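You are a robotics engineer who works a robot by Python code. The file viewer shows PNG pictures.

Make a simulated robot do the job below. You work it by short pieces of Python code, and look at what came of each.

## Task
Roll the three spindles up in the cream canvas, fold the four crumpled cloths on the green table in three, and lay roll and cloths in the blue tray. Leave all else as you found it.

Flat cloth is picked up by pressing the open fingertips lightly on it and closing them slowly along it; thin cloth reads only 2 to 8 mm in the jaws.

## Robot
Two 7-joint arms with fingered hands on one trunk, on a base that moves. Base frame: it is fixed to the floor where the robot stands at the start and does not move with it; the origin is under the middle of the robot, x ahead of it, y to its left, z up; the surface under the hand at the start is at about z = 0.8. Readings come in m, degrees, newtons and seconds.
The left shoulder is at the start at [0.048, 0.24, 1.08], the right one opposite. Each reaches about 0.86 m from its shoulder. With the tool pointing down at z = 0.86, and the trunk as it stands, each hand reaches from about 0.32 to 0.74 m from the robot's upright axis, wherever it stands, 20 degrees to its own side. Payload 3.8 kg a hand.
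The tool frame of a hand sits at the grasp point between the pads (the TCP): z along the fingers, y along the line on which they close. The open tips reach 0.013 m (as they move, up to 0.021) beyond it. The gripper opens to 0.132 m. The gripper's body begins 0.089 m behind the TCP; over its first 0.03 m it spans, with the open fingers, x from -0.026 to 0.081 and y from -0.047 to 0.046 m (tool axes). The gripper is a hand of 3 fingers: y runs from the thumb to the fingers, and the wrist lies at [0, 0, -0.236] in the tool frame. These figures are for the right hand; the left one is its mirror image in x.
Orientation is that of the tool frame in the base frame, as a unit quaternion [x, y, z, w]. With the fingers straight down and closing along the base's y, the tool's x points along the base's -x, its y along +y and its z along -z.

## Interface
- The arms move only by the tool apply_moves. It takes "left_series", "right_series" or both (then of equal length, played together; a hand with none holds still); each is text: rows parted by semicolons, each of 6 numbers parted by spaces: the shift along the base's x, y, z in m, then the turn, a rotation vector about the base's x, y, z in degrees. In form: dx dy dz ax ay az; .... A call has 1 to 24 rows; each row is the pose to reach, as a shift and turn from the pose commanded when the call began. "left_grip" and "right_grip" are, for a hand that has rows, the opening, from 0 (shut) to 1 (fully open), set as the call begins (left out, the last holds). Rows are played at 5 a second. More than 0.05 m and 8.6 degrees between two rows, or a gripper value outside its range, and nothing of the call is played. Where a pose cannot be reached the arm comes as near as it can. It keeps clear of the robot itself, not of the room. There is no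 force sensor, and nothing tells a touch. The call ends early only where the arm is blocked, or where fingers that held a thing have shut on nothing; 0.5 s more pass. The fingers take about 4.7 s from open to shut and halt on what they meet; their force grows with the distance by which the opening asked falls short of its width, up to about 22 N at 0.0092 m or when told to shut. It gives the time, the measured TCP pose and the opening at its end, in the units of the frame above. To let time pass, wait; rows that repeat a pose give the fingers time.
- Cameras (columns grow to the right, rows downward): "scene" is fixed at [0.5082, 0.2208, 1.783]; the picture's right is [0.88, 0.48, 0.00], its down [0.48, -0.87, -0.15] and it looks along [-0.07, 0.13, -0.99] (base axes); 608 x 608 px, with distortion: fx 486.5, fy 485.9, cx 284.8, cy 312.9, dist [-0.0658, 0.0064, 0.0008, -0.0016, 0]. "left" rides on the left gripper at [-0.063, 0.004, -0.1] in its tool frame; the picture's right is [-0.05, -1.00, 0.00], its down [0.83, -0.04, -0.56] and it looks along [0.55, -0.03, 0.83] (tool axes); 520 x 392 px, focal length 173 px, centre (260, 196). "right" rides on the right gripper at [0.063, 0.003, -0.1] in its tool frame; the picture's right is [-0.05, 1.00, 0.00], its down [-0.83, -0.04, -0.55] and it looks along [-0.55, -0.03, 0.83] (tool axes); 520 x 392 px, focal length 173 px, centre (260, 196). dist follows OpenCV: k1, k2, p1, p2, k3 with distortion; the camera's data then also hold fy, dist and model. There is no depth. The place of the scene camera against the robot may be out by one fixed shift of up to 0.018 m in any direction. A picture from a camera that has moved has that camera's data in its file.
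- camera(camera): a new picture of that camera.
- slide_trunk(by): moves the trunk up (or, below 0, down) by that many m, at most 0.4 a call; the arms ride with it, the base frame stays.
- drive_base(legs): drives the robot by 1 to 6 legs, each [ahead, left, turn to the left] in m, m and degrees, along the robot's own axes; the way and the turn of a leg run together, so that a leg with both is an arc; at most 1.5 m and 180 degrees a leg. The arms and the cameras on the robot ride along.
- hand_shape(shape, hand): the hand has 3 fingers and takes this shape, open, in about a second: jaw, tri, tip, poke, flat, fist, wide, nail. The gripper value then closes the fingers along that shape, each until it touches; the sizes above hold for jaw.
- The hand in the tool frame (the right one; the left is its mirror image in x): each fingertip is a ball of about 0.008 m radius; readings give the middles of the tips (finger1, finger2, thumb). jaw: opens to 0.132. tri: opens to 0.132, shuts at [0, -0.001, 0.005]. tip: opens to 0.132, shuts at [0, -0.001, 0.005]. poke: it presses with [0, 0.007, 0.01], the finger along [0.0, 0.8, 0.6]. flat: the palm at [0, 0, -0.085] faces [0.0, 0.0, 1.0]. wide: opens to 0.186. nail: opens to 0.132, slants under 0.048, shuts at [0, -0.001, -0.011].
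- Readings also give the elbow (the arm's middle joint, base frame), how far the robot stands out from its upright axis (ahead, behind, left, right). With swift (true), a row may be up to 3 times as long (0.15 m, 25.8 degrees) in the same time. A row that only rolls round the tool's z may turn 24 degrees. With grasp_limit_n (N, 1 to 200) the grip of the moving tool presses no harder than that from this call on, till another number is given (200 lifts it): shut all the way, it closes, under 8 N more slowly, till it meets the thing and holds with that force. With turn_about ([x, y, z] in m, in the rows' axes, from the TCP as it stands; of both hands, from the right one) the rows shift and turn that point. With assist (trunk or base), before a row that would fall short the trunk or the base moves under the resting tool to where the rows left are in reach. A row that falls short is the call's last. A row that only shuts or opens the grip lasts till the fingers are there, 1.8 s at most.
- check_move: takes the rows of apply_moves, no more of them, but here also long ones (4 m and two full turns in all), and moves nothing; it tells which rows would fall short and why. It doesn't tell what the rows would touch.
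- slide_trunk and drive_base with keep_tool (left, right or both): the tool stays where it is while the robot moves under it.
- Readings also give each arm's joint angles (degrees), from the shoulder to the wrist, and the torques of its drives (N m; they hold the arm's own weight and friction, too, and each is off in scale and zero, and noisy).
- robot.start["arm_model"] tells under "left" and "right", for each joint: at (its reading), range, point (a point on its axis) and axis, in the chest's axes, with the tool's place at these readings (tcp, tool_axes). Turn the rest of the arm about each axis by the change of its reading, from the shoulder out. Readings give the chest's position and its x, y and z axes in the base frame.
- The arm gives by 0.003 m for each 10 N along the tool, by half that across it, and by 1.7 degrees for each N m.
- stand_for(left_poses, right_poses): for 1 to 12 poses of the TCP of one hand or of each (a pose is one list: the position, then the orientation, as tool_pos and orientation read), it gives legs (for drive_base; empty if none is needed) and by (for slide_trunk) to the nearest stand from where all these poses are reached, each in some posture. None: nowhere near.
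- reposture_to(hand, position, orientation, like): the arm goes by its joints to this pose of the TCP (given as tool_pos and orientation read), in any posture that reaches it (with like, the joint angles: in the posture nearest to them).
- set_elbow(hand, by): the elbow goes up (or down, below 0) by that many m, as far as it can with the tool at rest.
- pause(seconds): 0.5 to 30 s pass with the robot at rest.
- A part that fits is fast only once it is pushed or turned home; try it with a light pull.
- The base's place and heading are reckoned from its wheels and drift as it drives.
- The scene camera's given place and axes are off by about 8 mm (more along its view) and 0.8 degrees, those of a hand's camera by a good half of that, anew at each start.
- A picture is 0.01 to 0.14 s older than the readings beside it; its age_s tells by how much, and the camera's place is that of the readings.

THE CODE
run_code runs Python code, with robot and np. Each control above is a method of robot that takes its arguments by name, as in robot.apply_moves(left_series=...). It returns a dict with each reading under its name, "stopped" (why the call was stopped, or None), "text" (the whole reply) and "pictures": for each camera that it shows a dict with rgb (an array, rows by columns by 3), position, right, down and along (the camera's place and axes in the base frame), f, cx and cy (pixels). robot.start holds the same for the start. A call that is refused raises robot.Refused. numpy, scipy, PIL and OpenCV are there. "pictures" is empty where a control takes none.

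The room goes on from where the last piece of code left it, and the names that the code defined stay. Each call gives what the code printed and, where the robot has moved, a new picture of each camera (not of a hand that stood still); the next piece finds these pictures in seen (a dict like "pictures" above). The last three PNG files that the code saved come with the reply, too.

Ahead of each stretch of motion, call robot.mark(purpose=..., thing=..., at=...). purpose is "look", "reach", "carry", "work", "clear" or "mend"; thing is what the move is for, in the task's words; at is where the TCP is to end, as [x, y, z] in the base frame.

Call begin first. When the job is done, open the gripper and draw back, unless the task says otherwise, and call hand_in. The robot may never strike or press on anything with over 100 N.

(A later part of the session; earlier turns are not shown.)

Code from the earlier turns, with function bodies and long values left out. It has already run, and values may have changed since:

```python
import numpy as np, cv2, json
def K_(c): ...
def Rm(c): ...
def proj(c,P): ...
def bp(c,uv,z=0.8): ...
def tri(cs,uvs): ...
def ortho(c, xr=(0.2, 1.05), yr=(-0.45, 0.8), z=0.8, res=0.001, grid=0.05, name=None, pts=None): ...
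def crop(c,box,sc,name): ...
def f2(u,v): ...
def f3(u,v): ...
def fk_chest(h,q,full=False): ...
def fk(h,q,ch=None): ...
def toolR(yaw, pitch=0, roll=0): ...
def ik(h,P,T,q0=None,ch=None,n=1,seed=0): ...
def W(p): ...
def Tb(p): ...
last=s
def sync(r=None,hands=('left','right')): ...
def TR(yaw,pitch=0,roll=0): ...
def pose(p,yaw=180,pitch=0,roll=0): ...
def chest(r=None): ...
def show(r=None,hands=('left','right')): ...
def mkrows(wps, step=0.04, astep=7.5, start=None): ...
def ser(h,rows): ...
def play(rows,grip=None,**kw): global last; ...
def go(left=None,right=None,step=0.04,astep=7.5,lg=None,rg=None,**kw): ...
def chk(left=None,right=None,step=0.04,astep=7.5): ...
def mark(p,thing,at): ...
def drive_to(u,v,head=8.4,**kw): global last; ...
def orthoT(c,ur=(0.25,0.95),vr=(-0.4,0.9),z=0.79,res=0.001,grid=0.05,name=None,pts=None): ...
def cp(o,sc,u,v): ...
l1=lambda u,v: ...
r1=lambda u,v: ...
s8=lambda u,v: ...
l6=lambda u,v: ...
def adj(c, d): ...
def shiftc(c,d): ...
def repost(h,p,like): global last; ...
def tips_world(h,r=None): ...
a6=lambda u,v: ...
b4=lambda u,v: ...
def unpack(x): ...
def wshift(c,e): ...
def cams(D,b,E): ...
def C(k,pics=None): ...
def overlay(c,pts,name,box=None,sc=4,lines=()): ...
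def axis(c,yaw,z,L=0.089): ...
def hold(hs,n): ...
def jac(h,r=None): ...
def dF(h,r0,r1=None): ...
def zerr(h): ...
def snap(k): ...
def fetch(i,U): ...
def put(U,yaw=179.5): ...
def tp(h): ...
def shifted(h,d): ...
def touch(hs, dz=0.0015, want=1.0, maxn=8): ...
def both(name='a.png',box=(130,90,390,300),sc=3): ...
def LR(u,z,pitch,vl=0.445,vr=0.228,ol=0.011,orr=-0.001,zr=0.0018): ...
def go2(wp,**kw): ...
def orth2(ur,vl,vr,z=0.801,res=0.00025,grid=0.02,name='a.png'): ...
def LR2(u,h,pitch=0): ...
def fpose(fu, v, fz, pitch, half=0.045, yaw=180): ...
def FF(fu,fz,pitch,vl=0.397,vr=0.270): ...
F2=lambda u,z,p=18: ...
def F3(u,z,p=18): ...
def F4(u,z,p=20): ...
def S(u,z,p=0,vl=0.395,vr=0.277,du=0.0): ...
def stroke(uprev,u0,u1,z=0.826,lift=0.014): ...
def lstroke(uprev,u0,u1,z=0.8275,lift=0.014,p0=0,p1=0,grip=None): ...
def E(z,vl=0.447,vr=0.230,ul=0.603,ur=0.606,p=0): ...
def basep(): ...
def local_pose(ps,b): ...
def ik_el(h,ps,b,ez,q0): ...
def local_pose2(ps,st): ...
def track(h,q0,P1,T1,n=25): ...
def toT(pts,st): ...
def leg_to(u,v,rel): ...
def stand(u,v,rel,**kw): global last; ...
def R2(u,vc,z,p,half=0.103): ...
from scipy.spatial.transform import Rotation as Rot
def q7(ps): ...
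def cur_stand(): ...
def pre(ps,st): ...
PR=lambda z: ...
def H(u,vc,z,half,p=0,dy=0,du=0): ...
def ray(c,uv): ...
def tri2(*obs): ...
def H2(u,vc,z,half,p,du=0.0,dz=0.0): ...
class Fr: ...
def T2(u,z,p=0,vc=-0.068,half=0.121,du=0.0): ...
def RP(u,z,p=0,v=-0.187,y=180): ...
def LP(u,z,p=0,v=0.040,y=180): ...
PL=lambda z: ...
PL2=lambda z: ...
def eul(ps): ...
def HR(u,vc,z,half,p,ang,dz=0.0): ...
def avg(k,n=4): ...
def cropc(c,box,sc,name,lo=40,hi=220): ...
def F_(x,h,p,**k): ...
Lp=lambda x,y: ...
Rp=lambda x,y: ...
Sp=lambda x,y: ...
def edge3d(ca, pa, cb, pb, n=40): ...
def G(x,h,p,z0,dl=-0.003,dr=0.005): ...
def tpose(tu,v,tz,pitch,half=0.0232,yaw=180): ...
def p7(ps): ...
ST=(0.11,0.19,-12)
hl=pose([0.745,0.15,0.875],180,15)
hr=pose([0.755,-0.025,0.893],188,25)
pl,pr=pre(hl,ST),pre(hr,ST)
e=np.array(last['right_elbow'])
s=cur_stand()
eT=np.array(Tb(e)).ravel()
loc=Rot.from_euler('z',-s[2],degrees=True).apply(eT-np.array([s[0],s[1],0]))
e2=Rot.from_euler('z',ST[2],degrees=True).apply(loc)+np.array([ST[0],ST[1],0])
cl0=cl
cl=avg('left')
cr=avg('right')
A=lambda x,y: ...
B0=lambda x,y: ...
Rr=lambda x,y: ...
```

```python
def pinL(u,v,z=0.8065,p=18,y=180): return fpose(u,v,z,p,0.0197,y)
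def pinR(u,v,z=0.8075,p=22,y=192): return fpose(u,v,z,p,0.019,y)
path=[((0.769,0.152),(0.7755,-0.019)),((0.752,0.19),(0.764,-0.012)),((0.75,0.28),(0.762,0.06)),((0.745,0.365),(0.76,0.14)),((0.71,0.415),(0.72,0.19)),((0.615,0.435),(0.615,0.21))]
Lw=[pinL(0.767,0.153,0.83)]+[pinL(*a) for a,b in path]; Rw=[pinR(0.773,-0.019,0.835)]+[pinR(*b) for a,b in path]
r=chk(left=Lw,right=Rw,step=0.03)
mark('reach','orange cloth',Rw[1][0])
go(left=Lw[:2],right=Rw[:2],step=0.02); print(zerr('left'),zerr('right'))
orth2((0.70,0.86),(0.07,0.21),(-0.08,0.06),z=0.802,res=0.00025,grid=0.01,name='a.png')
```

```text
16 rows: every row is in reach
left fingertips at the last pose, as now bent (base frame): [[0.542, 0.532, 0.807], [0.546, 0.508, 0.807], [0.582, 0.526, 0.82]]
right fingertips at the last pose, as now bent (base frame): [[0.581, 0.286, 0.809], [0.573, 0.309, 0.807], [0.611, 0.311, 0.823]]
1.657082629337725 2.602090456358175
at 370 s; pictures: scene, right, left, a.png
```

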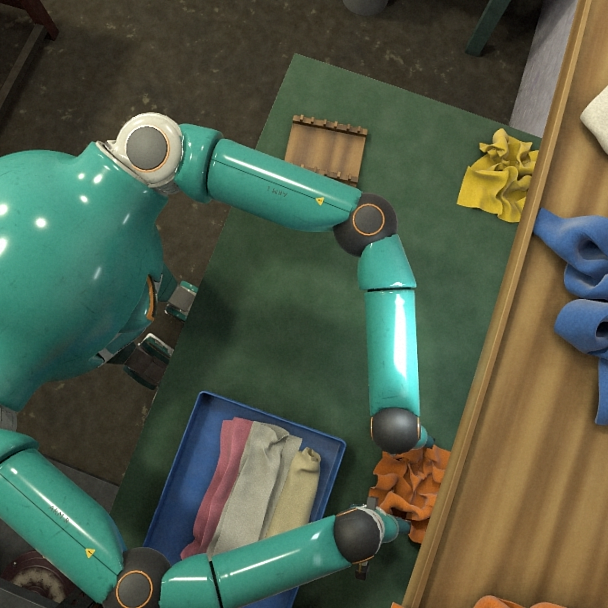

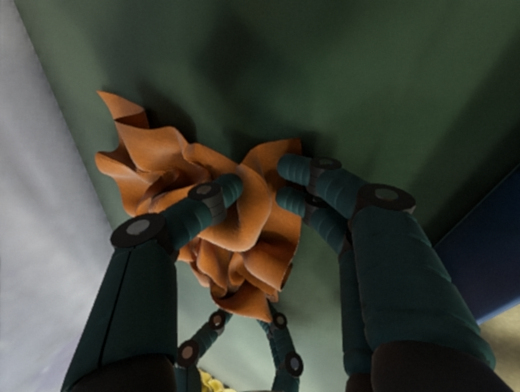

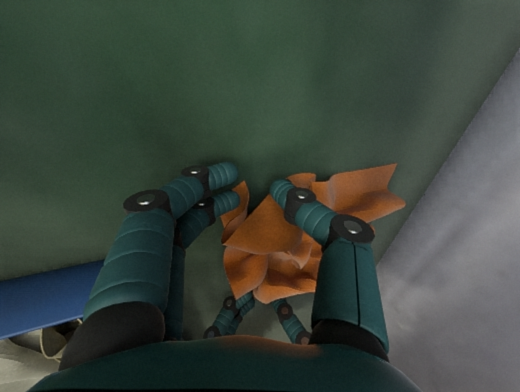

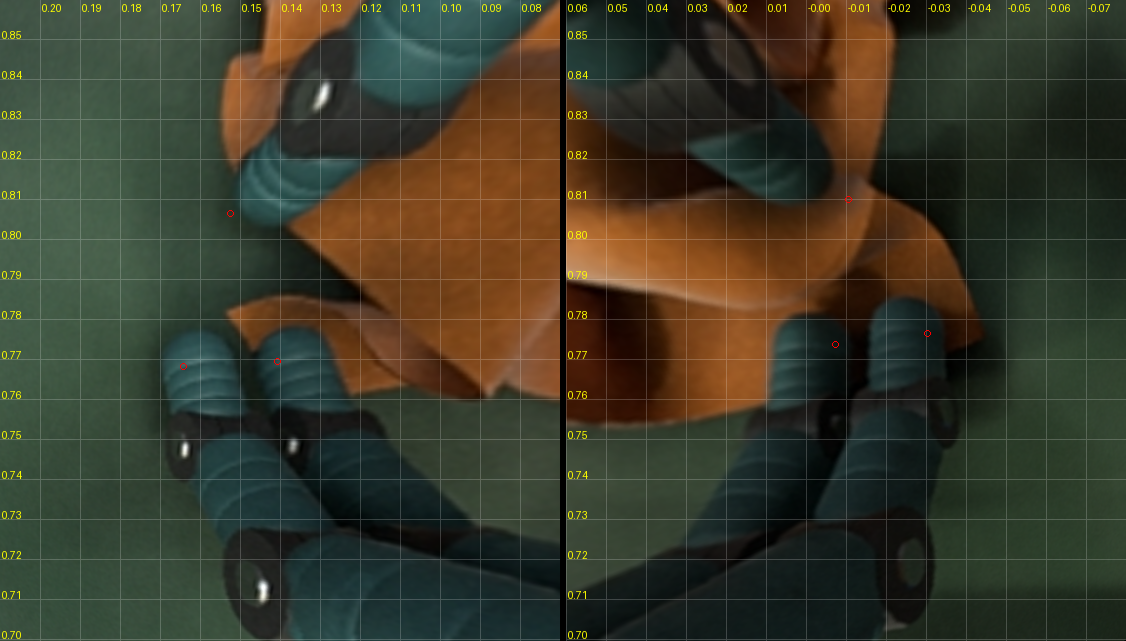

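```python
Lw=[pinL(*a) for a,b in path]; Rw=[pinR(*b,z=0.808) for a,b in path]
mark('work','orange cloth',Rw[-1][0])
go(left=Lw[1:3],right=Rw[1:3],step=0.018); print(zerr('left'),zerr('right'))
orth2((0.70,0.88),(0.18,0.34),(0.0,0.16),z=0.802,res=0.0003,grid=0.02,name='a.png')
```

```text
1.957082629337803 3.8020904563581537
at 372 s; pictures: scene, right, left, a.png
```

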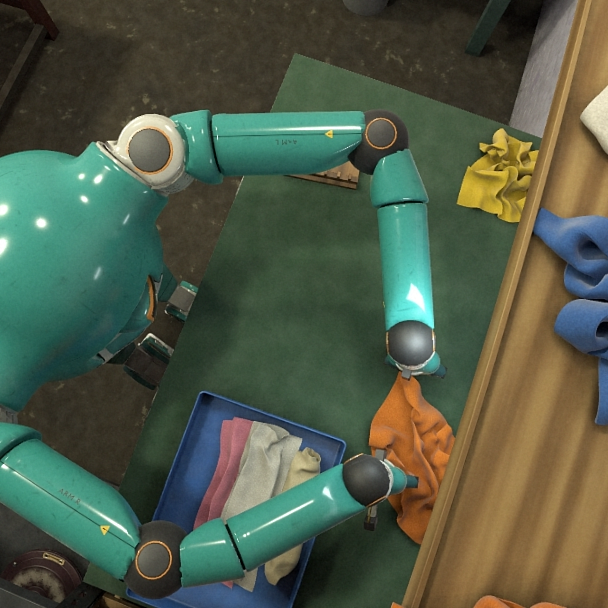

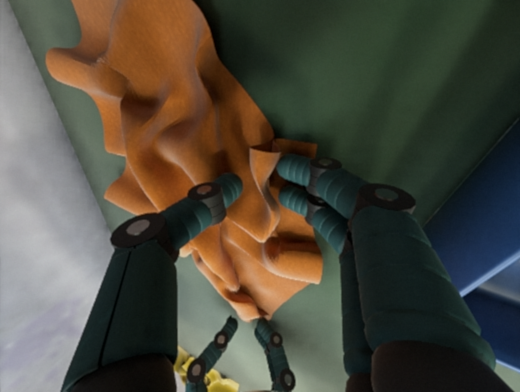

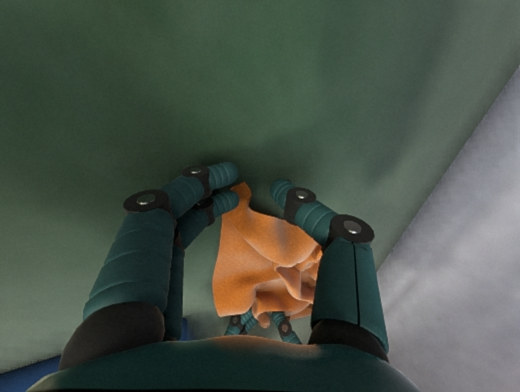

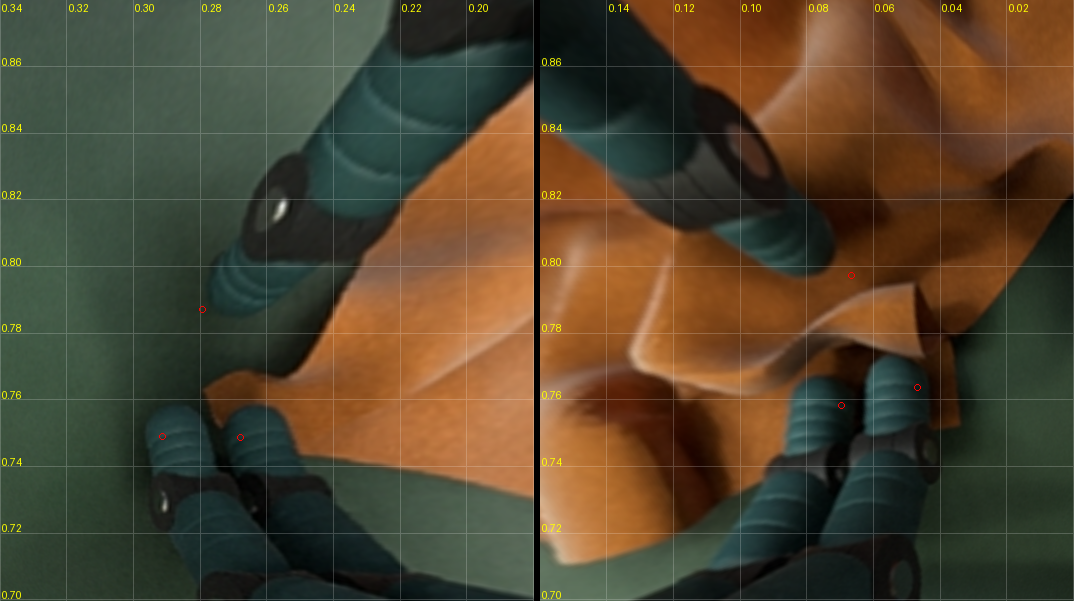

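```python
Lw=[pinL(0.745,0.365),pinL(0.71,0.42),pinL(0.66,0.44),pinL(0.60,0.45)]
Rw=[pinR(0.76,0.135,0.809,22),pinR(0.72,0.185,0.809,26,188),pinR(0.66,0.203,0.8085,28,184),pinR(0.60,0.213,0.808,28,182)]
go(left=Lw,right=Rw,step=0.02); print(zerr('left'),zerr('right'))
orth2((0.56,0.74),(0.34,0.50),(0.16,0.32),z=0.802,res=0.0003,grid=0.02,name='a.png')
orthoT(snap('scene'),(0.5,0.9),(0.0,0.55),z=0.803,res=0.0006,grid=0.05,name='b.png')
```

```text
3.057082629337793 1.5707361412090615
at 375 s; pictures: scene, right, left, a.png, b.png
```

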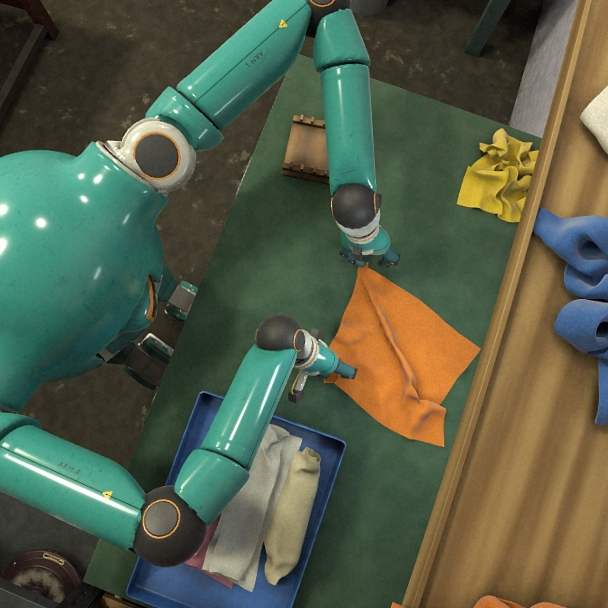

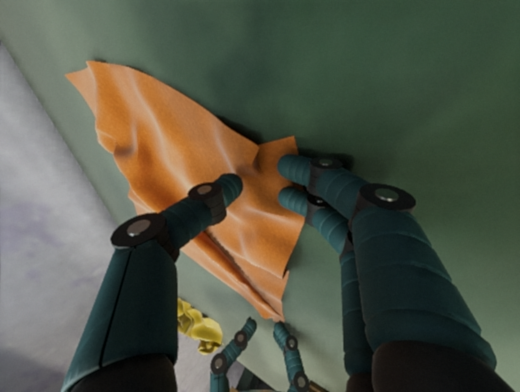

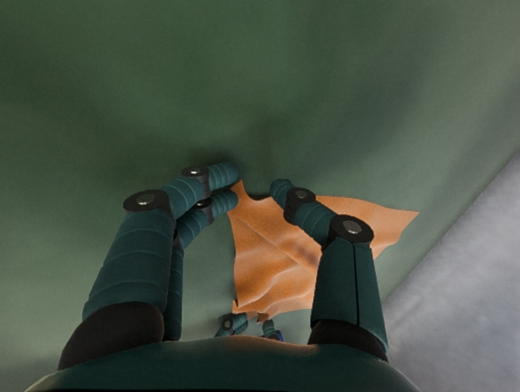

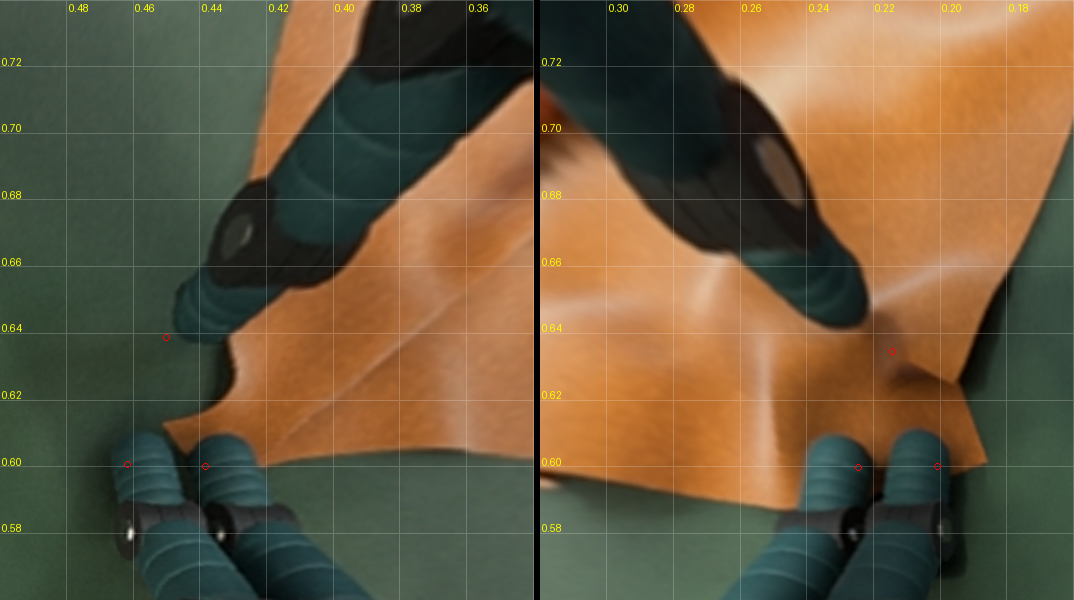

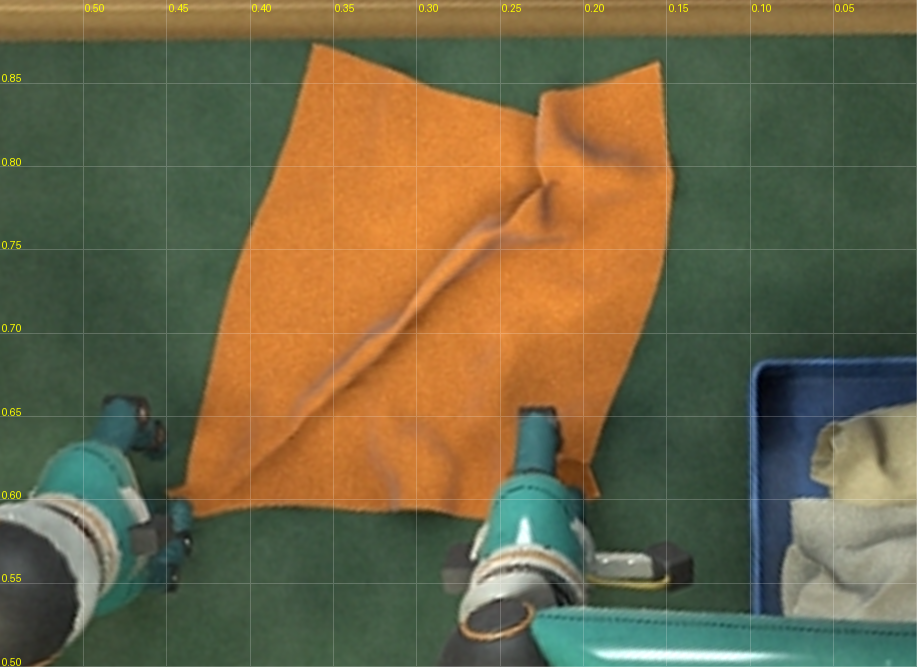

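```python
PL=pose([0.6305,0.4125,0.8125],180,0); PR=fpose(0.6005,0.213,0.809,0,0.0217,184)
print(np.round(Tb(PR[0]),4))
Lr=[pinL(0.60,0.45,0.8125,17),pinL(0.60,0.45,0.819,14),pinL(0.603,0.435,0.822,9),fpose(0.607,0.417,0.821,4,0.0217),pose([0.6305,0.4125,0.821],180,0),PL]
Rr_=[fpose(0.60,0.213,0.8085,p_,h_,y_) for p_,h_,y_ in [(23,0.0195,182),(18,0.0205,183),(13,0.0212,183),(8,0.0217,184),(4,0.0217,184)]]+[PR]
mark('reach','orange cloth',PR[0])
play({'left':Lr,'right':Rr_},{'left':0.2,'right':0.2}); print(zerr('left'),zerr('right')); show()
orth2((0.56,0.70),(0.35,0.48),(0.16,0.29),z=0.802,res=0.00025,grid=0.01,name='a.png')
```

```text
[0.6221 0.2145 0.814 ]
2.1999999999999797 2.4999999999999467
t 377.0 stopped None base [0.0752, 0.2098, -3.9] chest [0.117, 0.2033, 1.0783]
left uvz [0.6299 0.413  0.8147] err mm [-0.6  0.5  2.2] deg [ 0.   0.3 -0.1] open 0.0278 q [101.7, 90.2, -83.9, 113.3, -85.4, 74.0, 58.2]
   tips [[-0.0119, 0.0209, 0.0053], [0.0124, 0.0224, 0.0049], [0.0008, -0.0219, 0.0044]] tq [8.27, 4.31, 5.17, -0.27, 0.0, -0.47, 0.05]
right uvz [0.6219 0.2149 0.8165] err mm [-0.3  0.3  2.5] deg [-0.  -0.2 -0.1] open 0.0274 q [122.3, 15.2, -88.4, 66.1, -80.4, 78.9, 59.2]
   tips [[0.0117, 0.0212, 0.0053], [-0.0123, 0.0236, 0.0051], [-0.0002, -0.0229, 0.0038]] tq [12.91, 3.91, 5.08, -0.54, 0.02, 0.14, -0.11]
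at 377 s; pictures: scene, right, left, a.png
```

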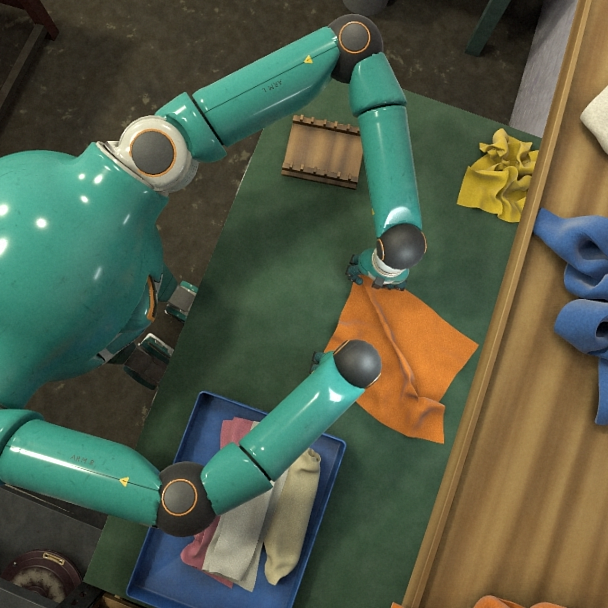

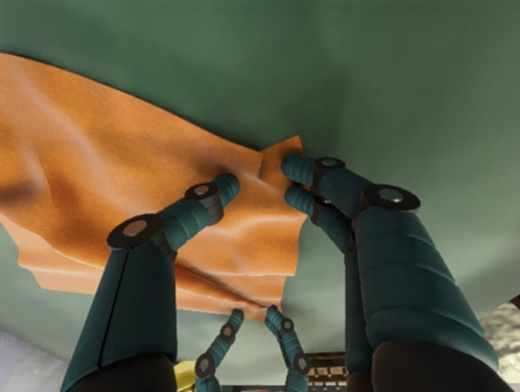

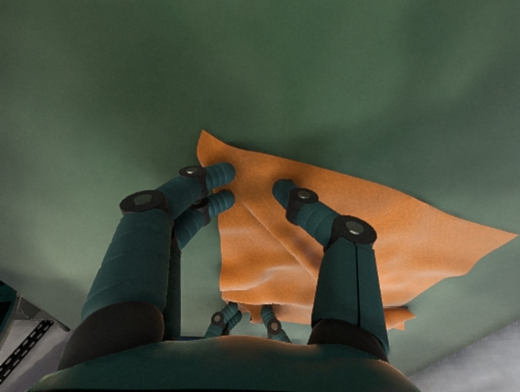

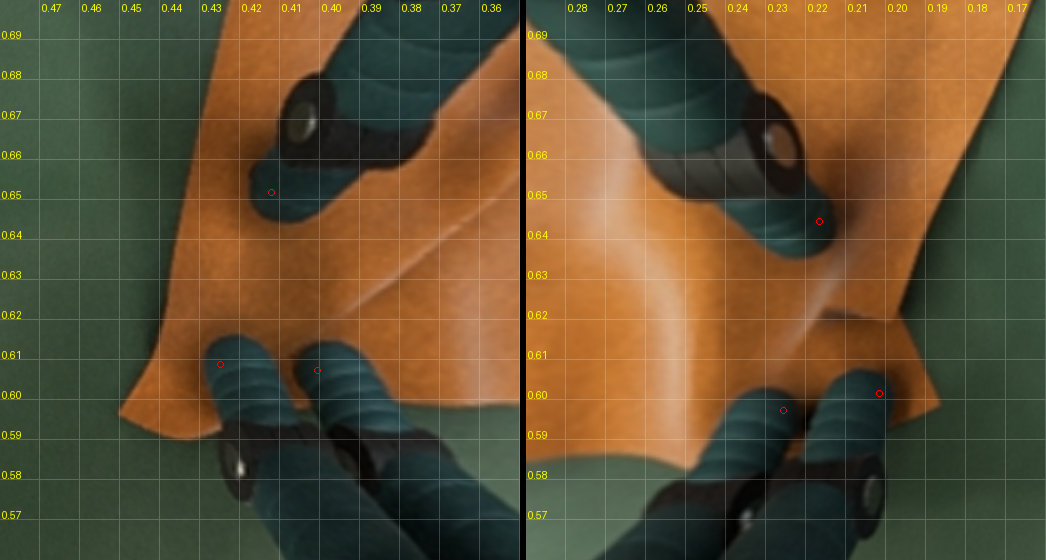

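```python
mark('work','orange cloth',PR[0])
play({'left':[PL]*7,'right':[PR]*7},{'left':0.0,'right':0.0}); show()
both('a.png',(190,110,330,250),5)
```

```text
t 380.5 stopped None base [0.0753, 0.2098, -3.9] chest [0.117, 0.2032, 1.0783]
left uvz [0.6296 0.4122 0.8157] err mm [-0.9 -0.3  3.2] deg [-0.1  0.2 -0.1] open 0.0 q [101.8, 90.3, -83.8, 113.4, -85.3, 74.0, 58.2]
   tips [[-0.0121, 0.0069, 0.0064], [0.0121, 0.0086, 0.0036], [0.0001, -0.0011, 0.003]] tq [8.09, 4.52, 4.44, -0.74, -0.44, -0.16, 0.07]
right uvz [0.6216 0.2142 0.8152] err mm [-0.6 -0.3  1.2] deg [-0.1 -0.2 -0.1] open 0.0 q [122.2, 15.3, -88.6, 66.3, -80.6, 78.8, 59.4]
   tips [[0.0115, 0.0014, 0.003], [-0.012, -0.0025, 0.0019], [-0.0002, 0.0021, 0.0012]] tq [15.31, 5.5, 6.13, -1.92, -0.18, 0.12, -0.11]
at 381 s; pictures: scene, right, left, a.png
```

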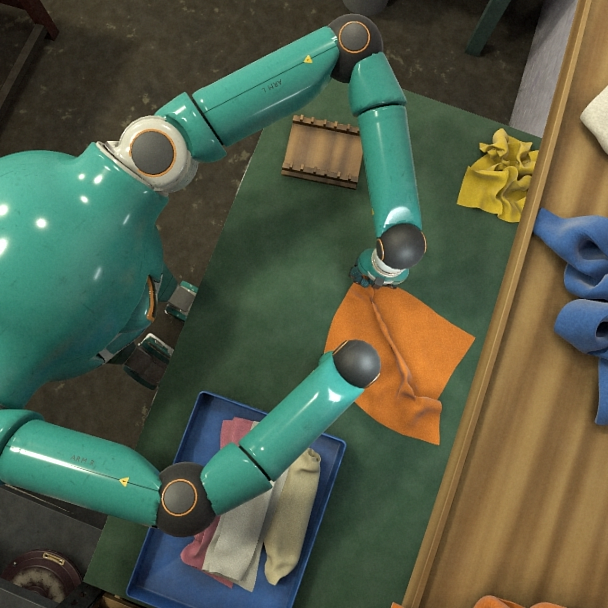

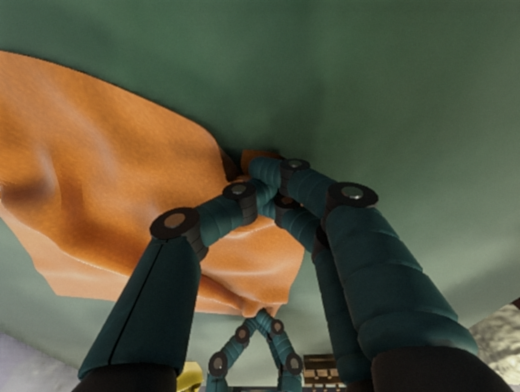

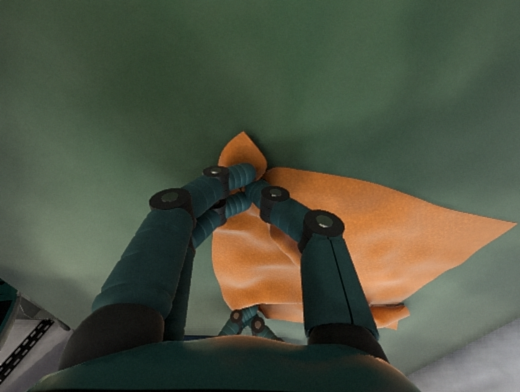

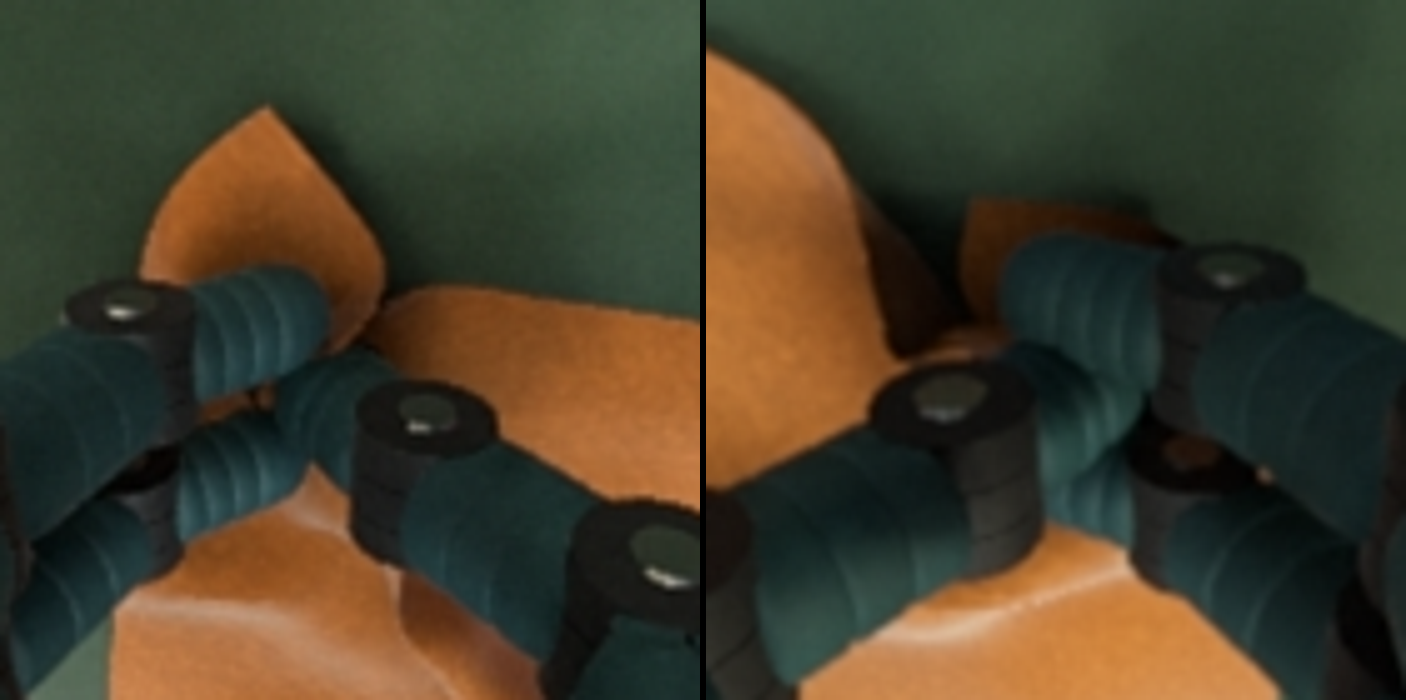

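```python
go(left=[pose([0.628,0.418,0.845],180,0)],right=[pose([0.622,0.212,0.845],184,0)],step=0.012); show()
both('a.png',(150,100,370,340),4)
```

```text
t 382.0 stopped None base [0.0753, 0.2098, -3.9] chest [0.1174, 0.2033, 1.0781]
left uvz [0.6274 0.4186 0.8455] err mm [-0.6  0.6  0.5] deg [-0.1  0.1 -0. ] open 0.0 q [103.9, 92.9, -81.6, 114.5, -82.7, 77.5, 57.2]
   tips [[-0.0121, 0.0069, 0.0064], [0.0122, 0.0029, 0.0017], [0.0001, -0.0011, 0.0028]] tq [9.53, 4.12, 6.02, -0.75, 0.01, 0.01, 0.08]
right uvz [0.6214 0.212  0.8462] err mm [-0.6 -0.   1.2] deg [-0.1 -0.2 -0.1] open 0.0 q [124.7, 16.9, -86.9, 67.4, -78.9, 81.3, 59.4]
   tips [[0.0123, 0.0004, 0.0032], [-0.012, -0.0025, 0.0019], [-0.0002, 0.0021, 0.0012]] tq [14.66, 4.66, 6.27, -2.17, -0.16, 0.07, -0.14]
at 382 s; pictures: scene, right, left, a.png
```

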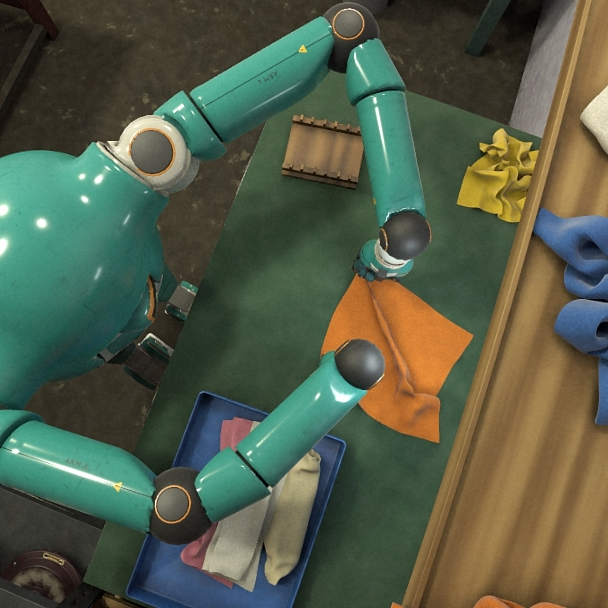

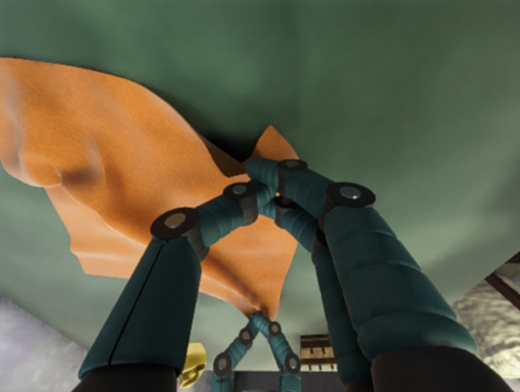

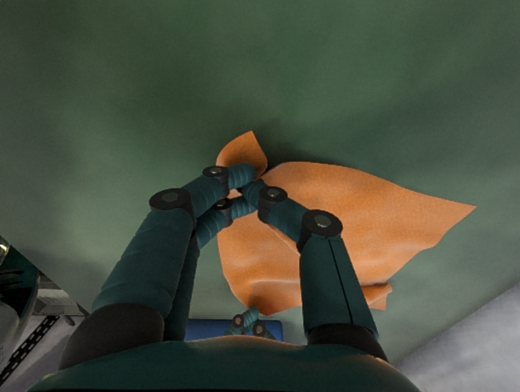

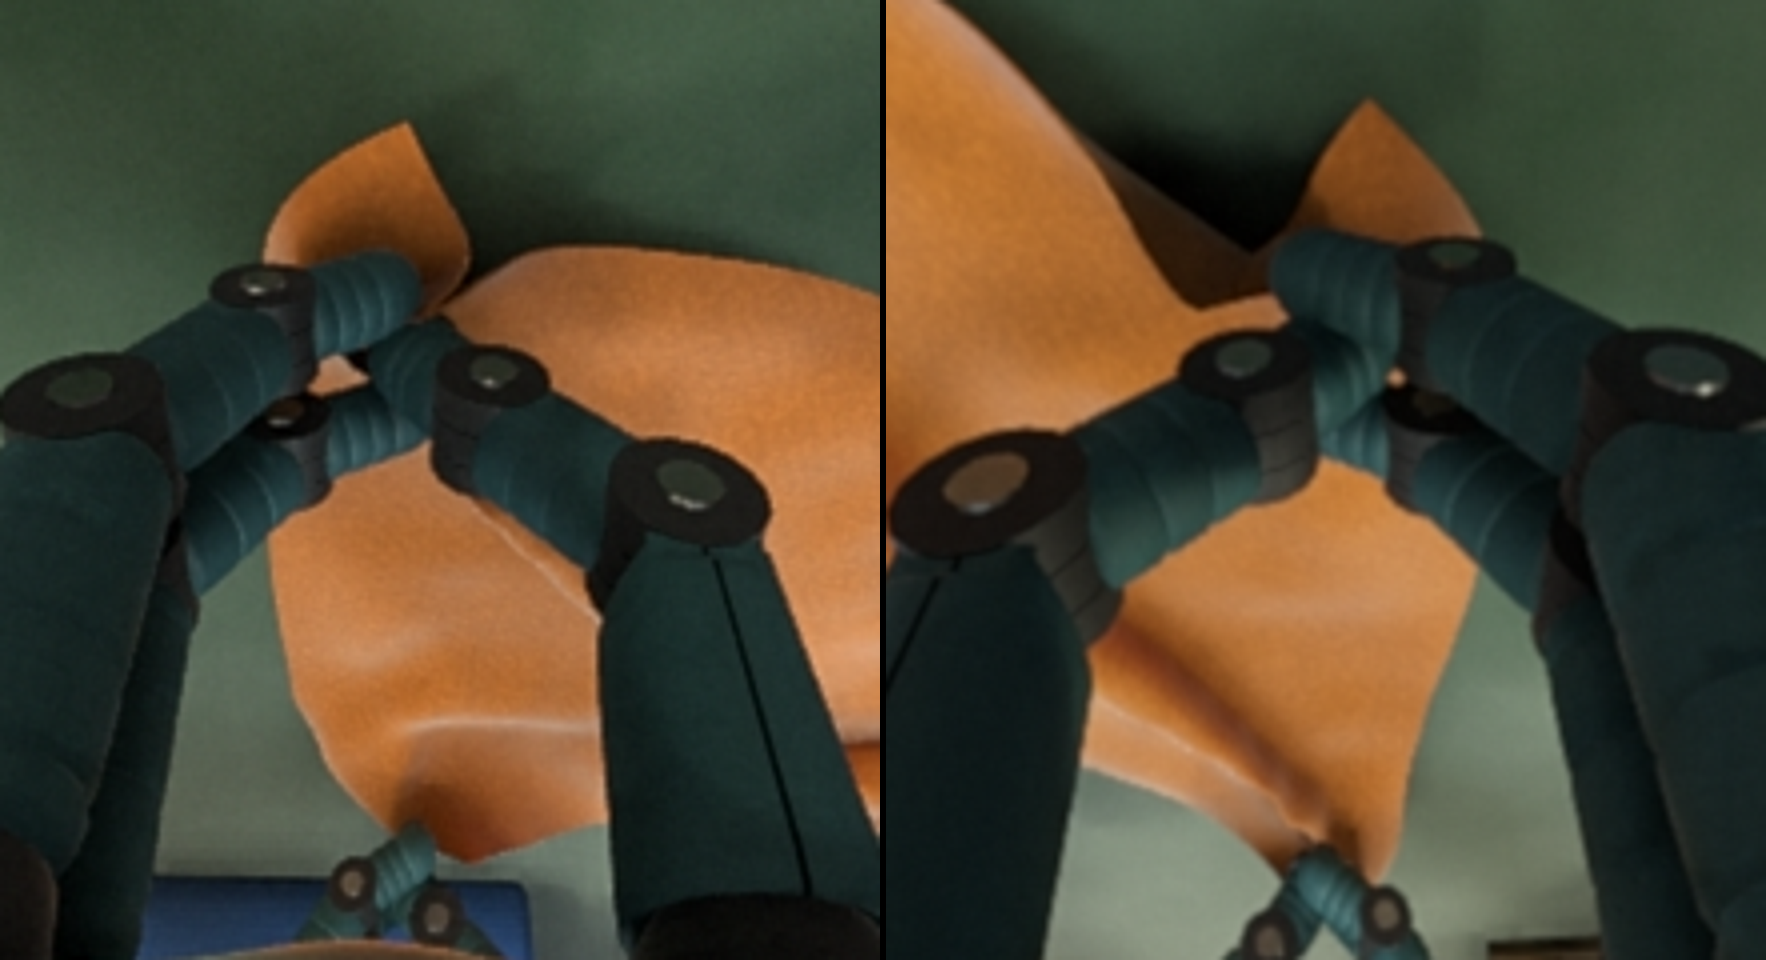

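```python
wp=[HR(0.622,0.31,0.90,0.108,6,0),HR(0.62,0.28,1.0,0.113,17,0),HR(0.615,0.24,1.09,0.115,26,0),HR(0.61,0.20,1.145,0.116,30,0)]
chk(left=[w[0] for w in wp],right=[w[1] for w in wp])
mark('carry','orange cloth',wp[-1][1][0])
go2(wp,step=0.028); show(); print(np.round(Tb(last['right_elbow']),3))
```

```text
9 rows: every row is in reach
left fingertips at the last pose, as now bent (base frame): [[0.551, 0.413, 1.136], [0.556, 0.39, 1.142], [0.559, 0.402, 1.143]]
right fingertips at the last pose, as now bent (base frame): [[0.594, 0.161, 1.145], [0.592, 0.185, 1.147], [0.589, 0.172, 1.145]]
t 384.9 stopped None base [0.0752, 0.2097, -3.9] chest [0.1174, 0.2032, 1.0779]
left uvz [0.6091 0.3161 1.1452] err mm [-0.9  0.1  0.2] deg [ 0.   0.3 -0.3] open 0.0 q [138.2, 82.8, -63.6, 118.3, -80.6, 105.9, 78.7]
   tips [[-0.0121, 0.0069, 0.0064], [0.0122, 0.0029, 0.0017], [-0.0005, -0.0004, 0.0014]] tq [9.06, -0.25, 4.94, -2.51, -0.56, -0.17, 0.02]
right uvz [0.6095 0.0839 1.1474] err mm [-0.5 -0.1  0.9] deg [-0.   0.3  0.2] open 0.0 q [148.1, 50.9, -76.7, 96.4, -81.6, 89.1, 67.2]
   tips [[0.0125, 0.0041, 0.0039], [-0.0121, -0.0019, 0.0016], [-0.0006, -0.0023, -0.0015]] tq [12.25, 2.21, 6.27, -4.64, -0.52, -0.06, -0.09]
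[ 0.37  -0.18   1.283]
at 385 s; pictures: scene, right, left
```

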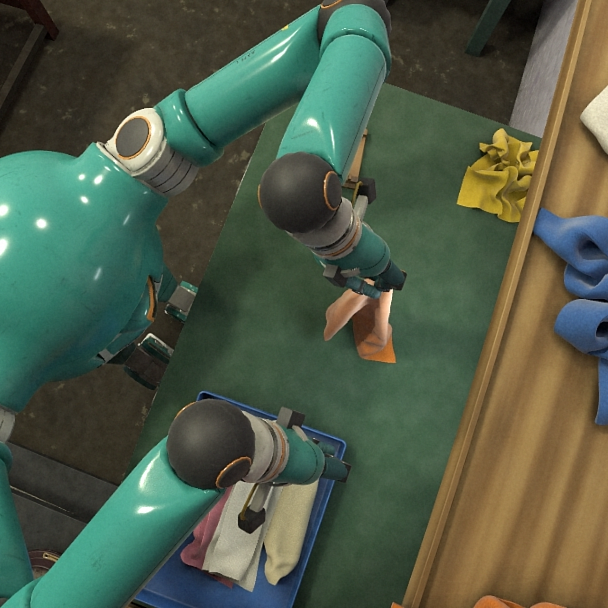

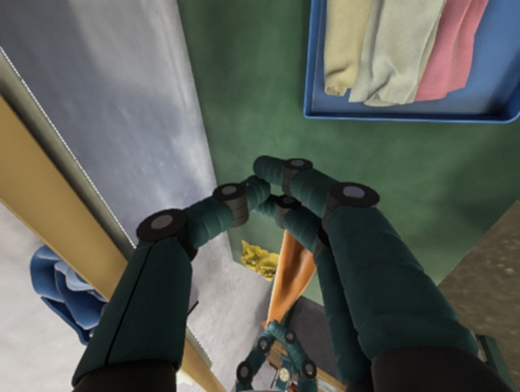

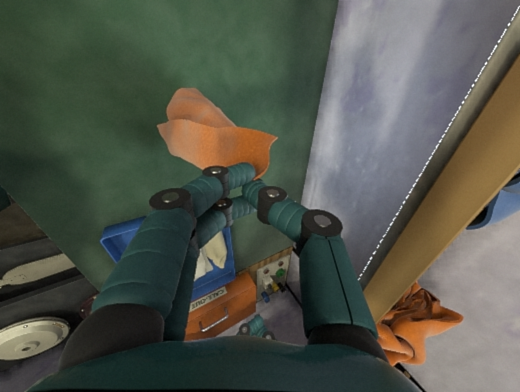

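```python
cl=avg('left',2); cr=avg('right',2); cs=avg('scene',2)
cropc(cs,(310,270,410,380),9,'a.png',10,230); cropc(cl,(145,75,295,215),6,'b.png',10,200); cropc(cr,(250,195,340,345),6,'c.png',10,200)
```

```text
at 388 s; pictures: a.png, b.png, c.png
```

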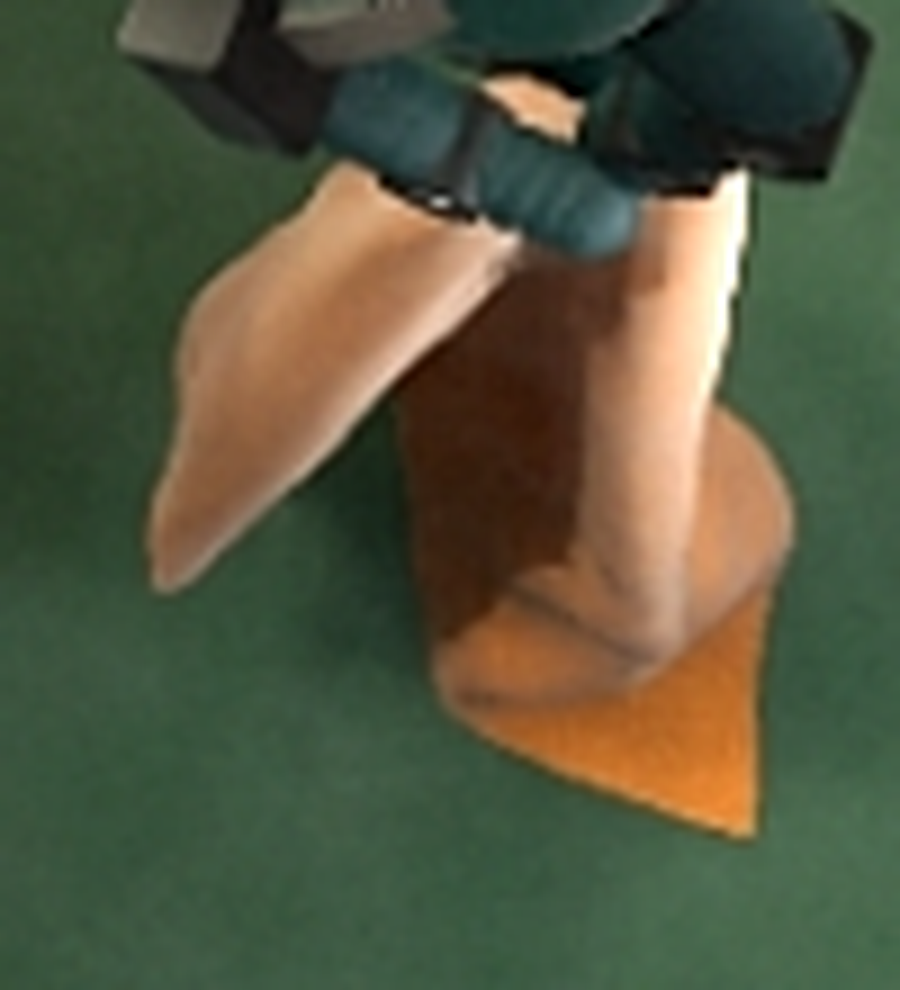

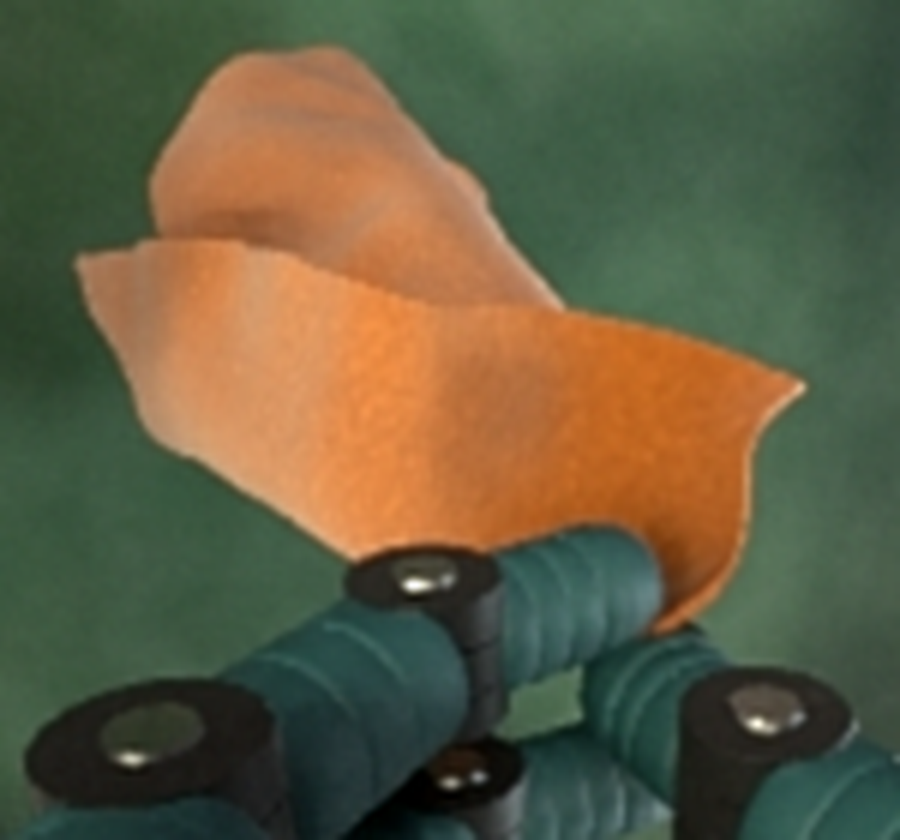

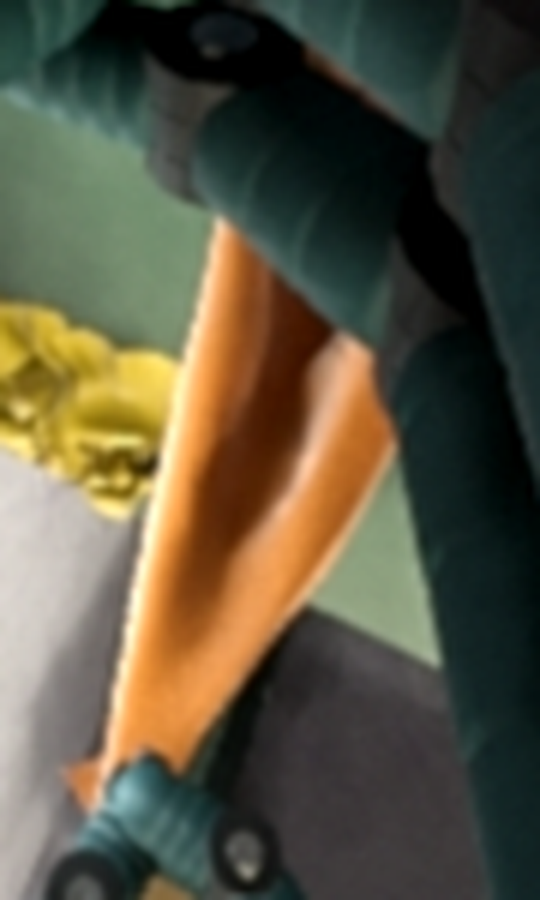

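```python
S_=lambda x,y:(310+x/9,270+y/9); L_=lambda x,y:(145+x/6,75+y/6)
print('NR',tri2((cs,S_(165,590)),(cl,L_(78,258))))
print('FR',np.round(Tb(bp(cs,S_(755,835),0.803)),3))
for p in [(330,45),(240,55),(150,190),(150,435)]:
    for z in (0.86,0.90,0.94): print(p,z,np.round(Tb(bp(cl,L_(*p),z)),3).ravel(),end=' | ')
    print()
print(np.round(Tb(bp(cs,S_(520,80),0.90)),3))
```

```text
NR (array([0.578 , 0.2924, 0.7117]), np.float64(0.007))
FR [[0.72  0.274 0.803]]
(330, 45) 0.86 [0.649 0.373 0.86 ] | (330, 45) 0.9 [0.64  0.373 0.9  ] | (330, 45) 0.94 [0.63  0.374 0.94 ] | 
(240, 55) 0.86 [0.623 0.369 0.86 ] | (240, 55) 0.9 [0.617 0.371 0.9  ] | (240, 55) 0.94 [0.61  0.372 0.94 ] | 
(150, 190) 0.86 [0.592 0.335 0.86 ] | (150, 190) 0.9 [0.588 0.34  0.9  ] | (150, 190) 0.94 [0.585 0.345 0.94 ] | 
(150, 435) 0.86 [0.575 0.264 0.86 ] | (150, 435) 0.9 [0.574 0.277 0.9  ] | (150, 435) 0.94 [0.572 0.289 0.94 ] | 
[[0.609 0.39  0.9  ]]
at 388 s; pictures: none, as the robot has not moved
```

```python
Lw=[pose([0.588,0.318,1.08],180,27),pose([0.61,0.332,1.045],180,25),pose([0.655,0.36,0.995],180,22),pose([0.70,0.40,0.945],178,20)]
Rw=[pose([0.59,0.11,1.08],180,27),pose([0.565,0.14,1.01],180,24),pose([0.545,0.18,0.94],180,22),pose([0.53,0.22,0.875],178,20)]
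chk(left=Lw,right=Rw)
mark('mend','orange cloth',Lw[-1][0])
go(left=Lw,right=Rw,step=0.025,rg=0.2); show()
cs=snap('scene'); cr=snap('right')
orthoT(cs,(0.45,0.85),(0.15,0.6),z=0.803,res=0.0005,grid=0.05,name='a.png'); crop(cr,(120,150,360,392),4,'b.png')
```

```text
8 rows: every row is in reach
left fingertips at the last pose, as now bent (base frame): [[0.627, 0.509, 0.937], [0.632, 0.486, 0.942], [0.634, 0.498, 0.943]]
right fingertips at the last pose, as now bent (base frame): [[0.491, 0.283, 0.87], [0.494, 0.308, 0.875], [0.495, 0.296, 0.878]]
t 391.5 stopped None base [0.0753, 0.2097, -3.9] chest [0.1174, 0.2031, 1.0777]
left uvz [0.6989 0.3999 0.9449] err mm [-1.1 -0.1 -0.1] deg [0.1 0.1 0.1] open 0.0 q [112.6, 93.2, -76.0, 114.6, -92.7, 79.4, 59.6]
   tips [[-0.0121, 0.0069, 0.0064], [0.0122, 0.0029, 0.0017], [-0.0005, -0.0004, 0.0014]] tq [9.78, 3.72, 6.6, -1.11, -0.4, -0.12, 0.12]
right uvz [0.5289 0.2196 0.8753] err mm [-1.1 -0.4  0.3] deg [-0.2 -0.1  0.1] open 0.0266 q [134.2, 24.7, -90.2, 108.4, -97.3, 75.0, 104.1]
   tips [[0.0116, 0.0215, 0.0049], [-0.0117, 0.0227, 0.0051], [0.0, -0.022, 0.0039]] tq [11.96, 5.75, 6.56, -1.86, -0.42, -0.01, -0.07]
at 392 s; pictures: scene, right, left, a.png, b.png
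```

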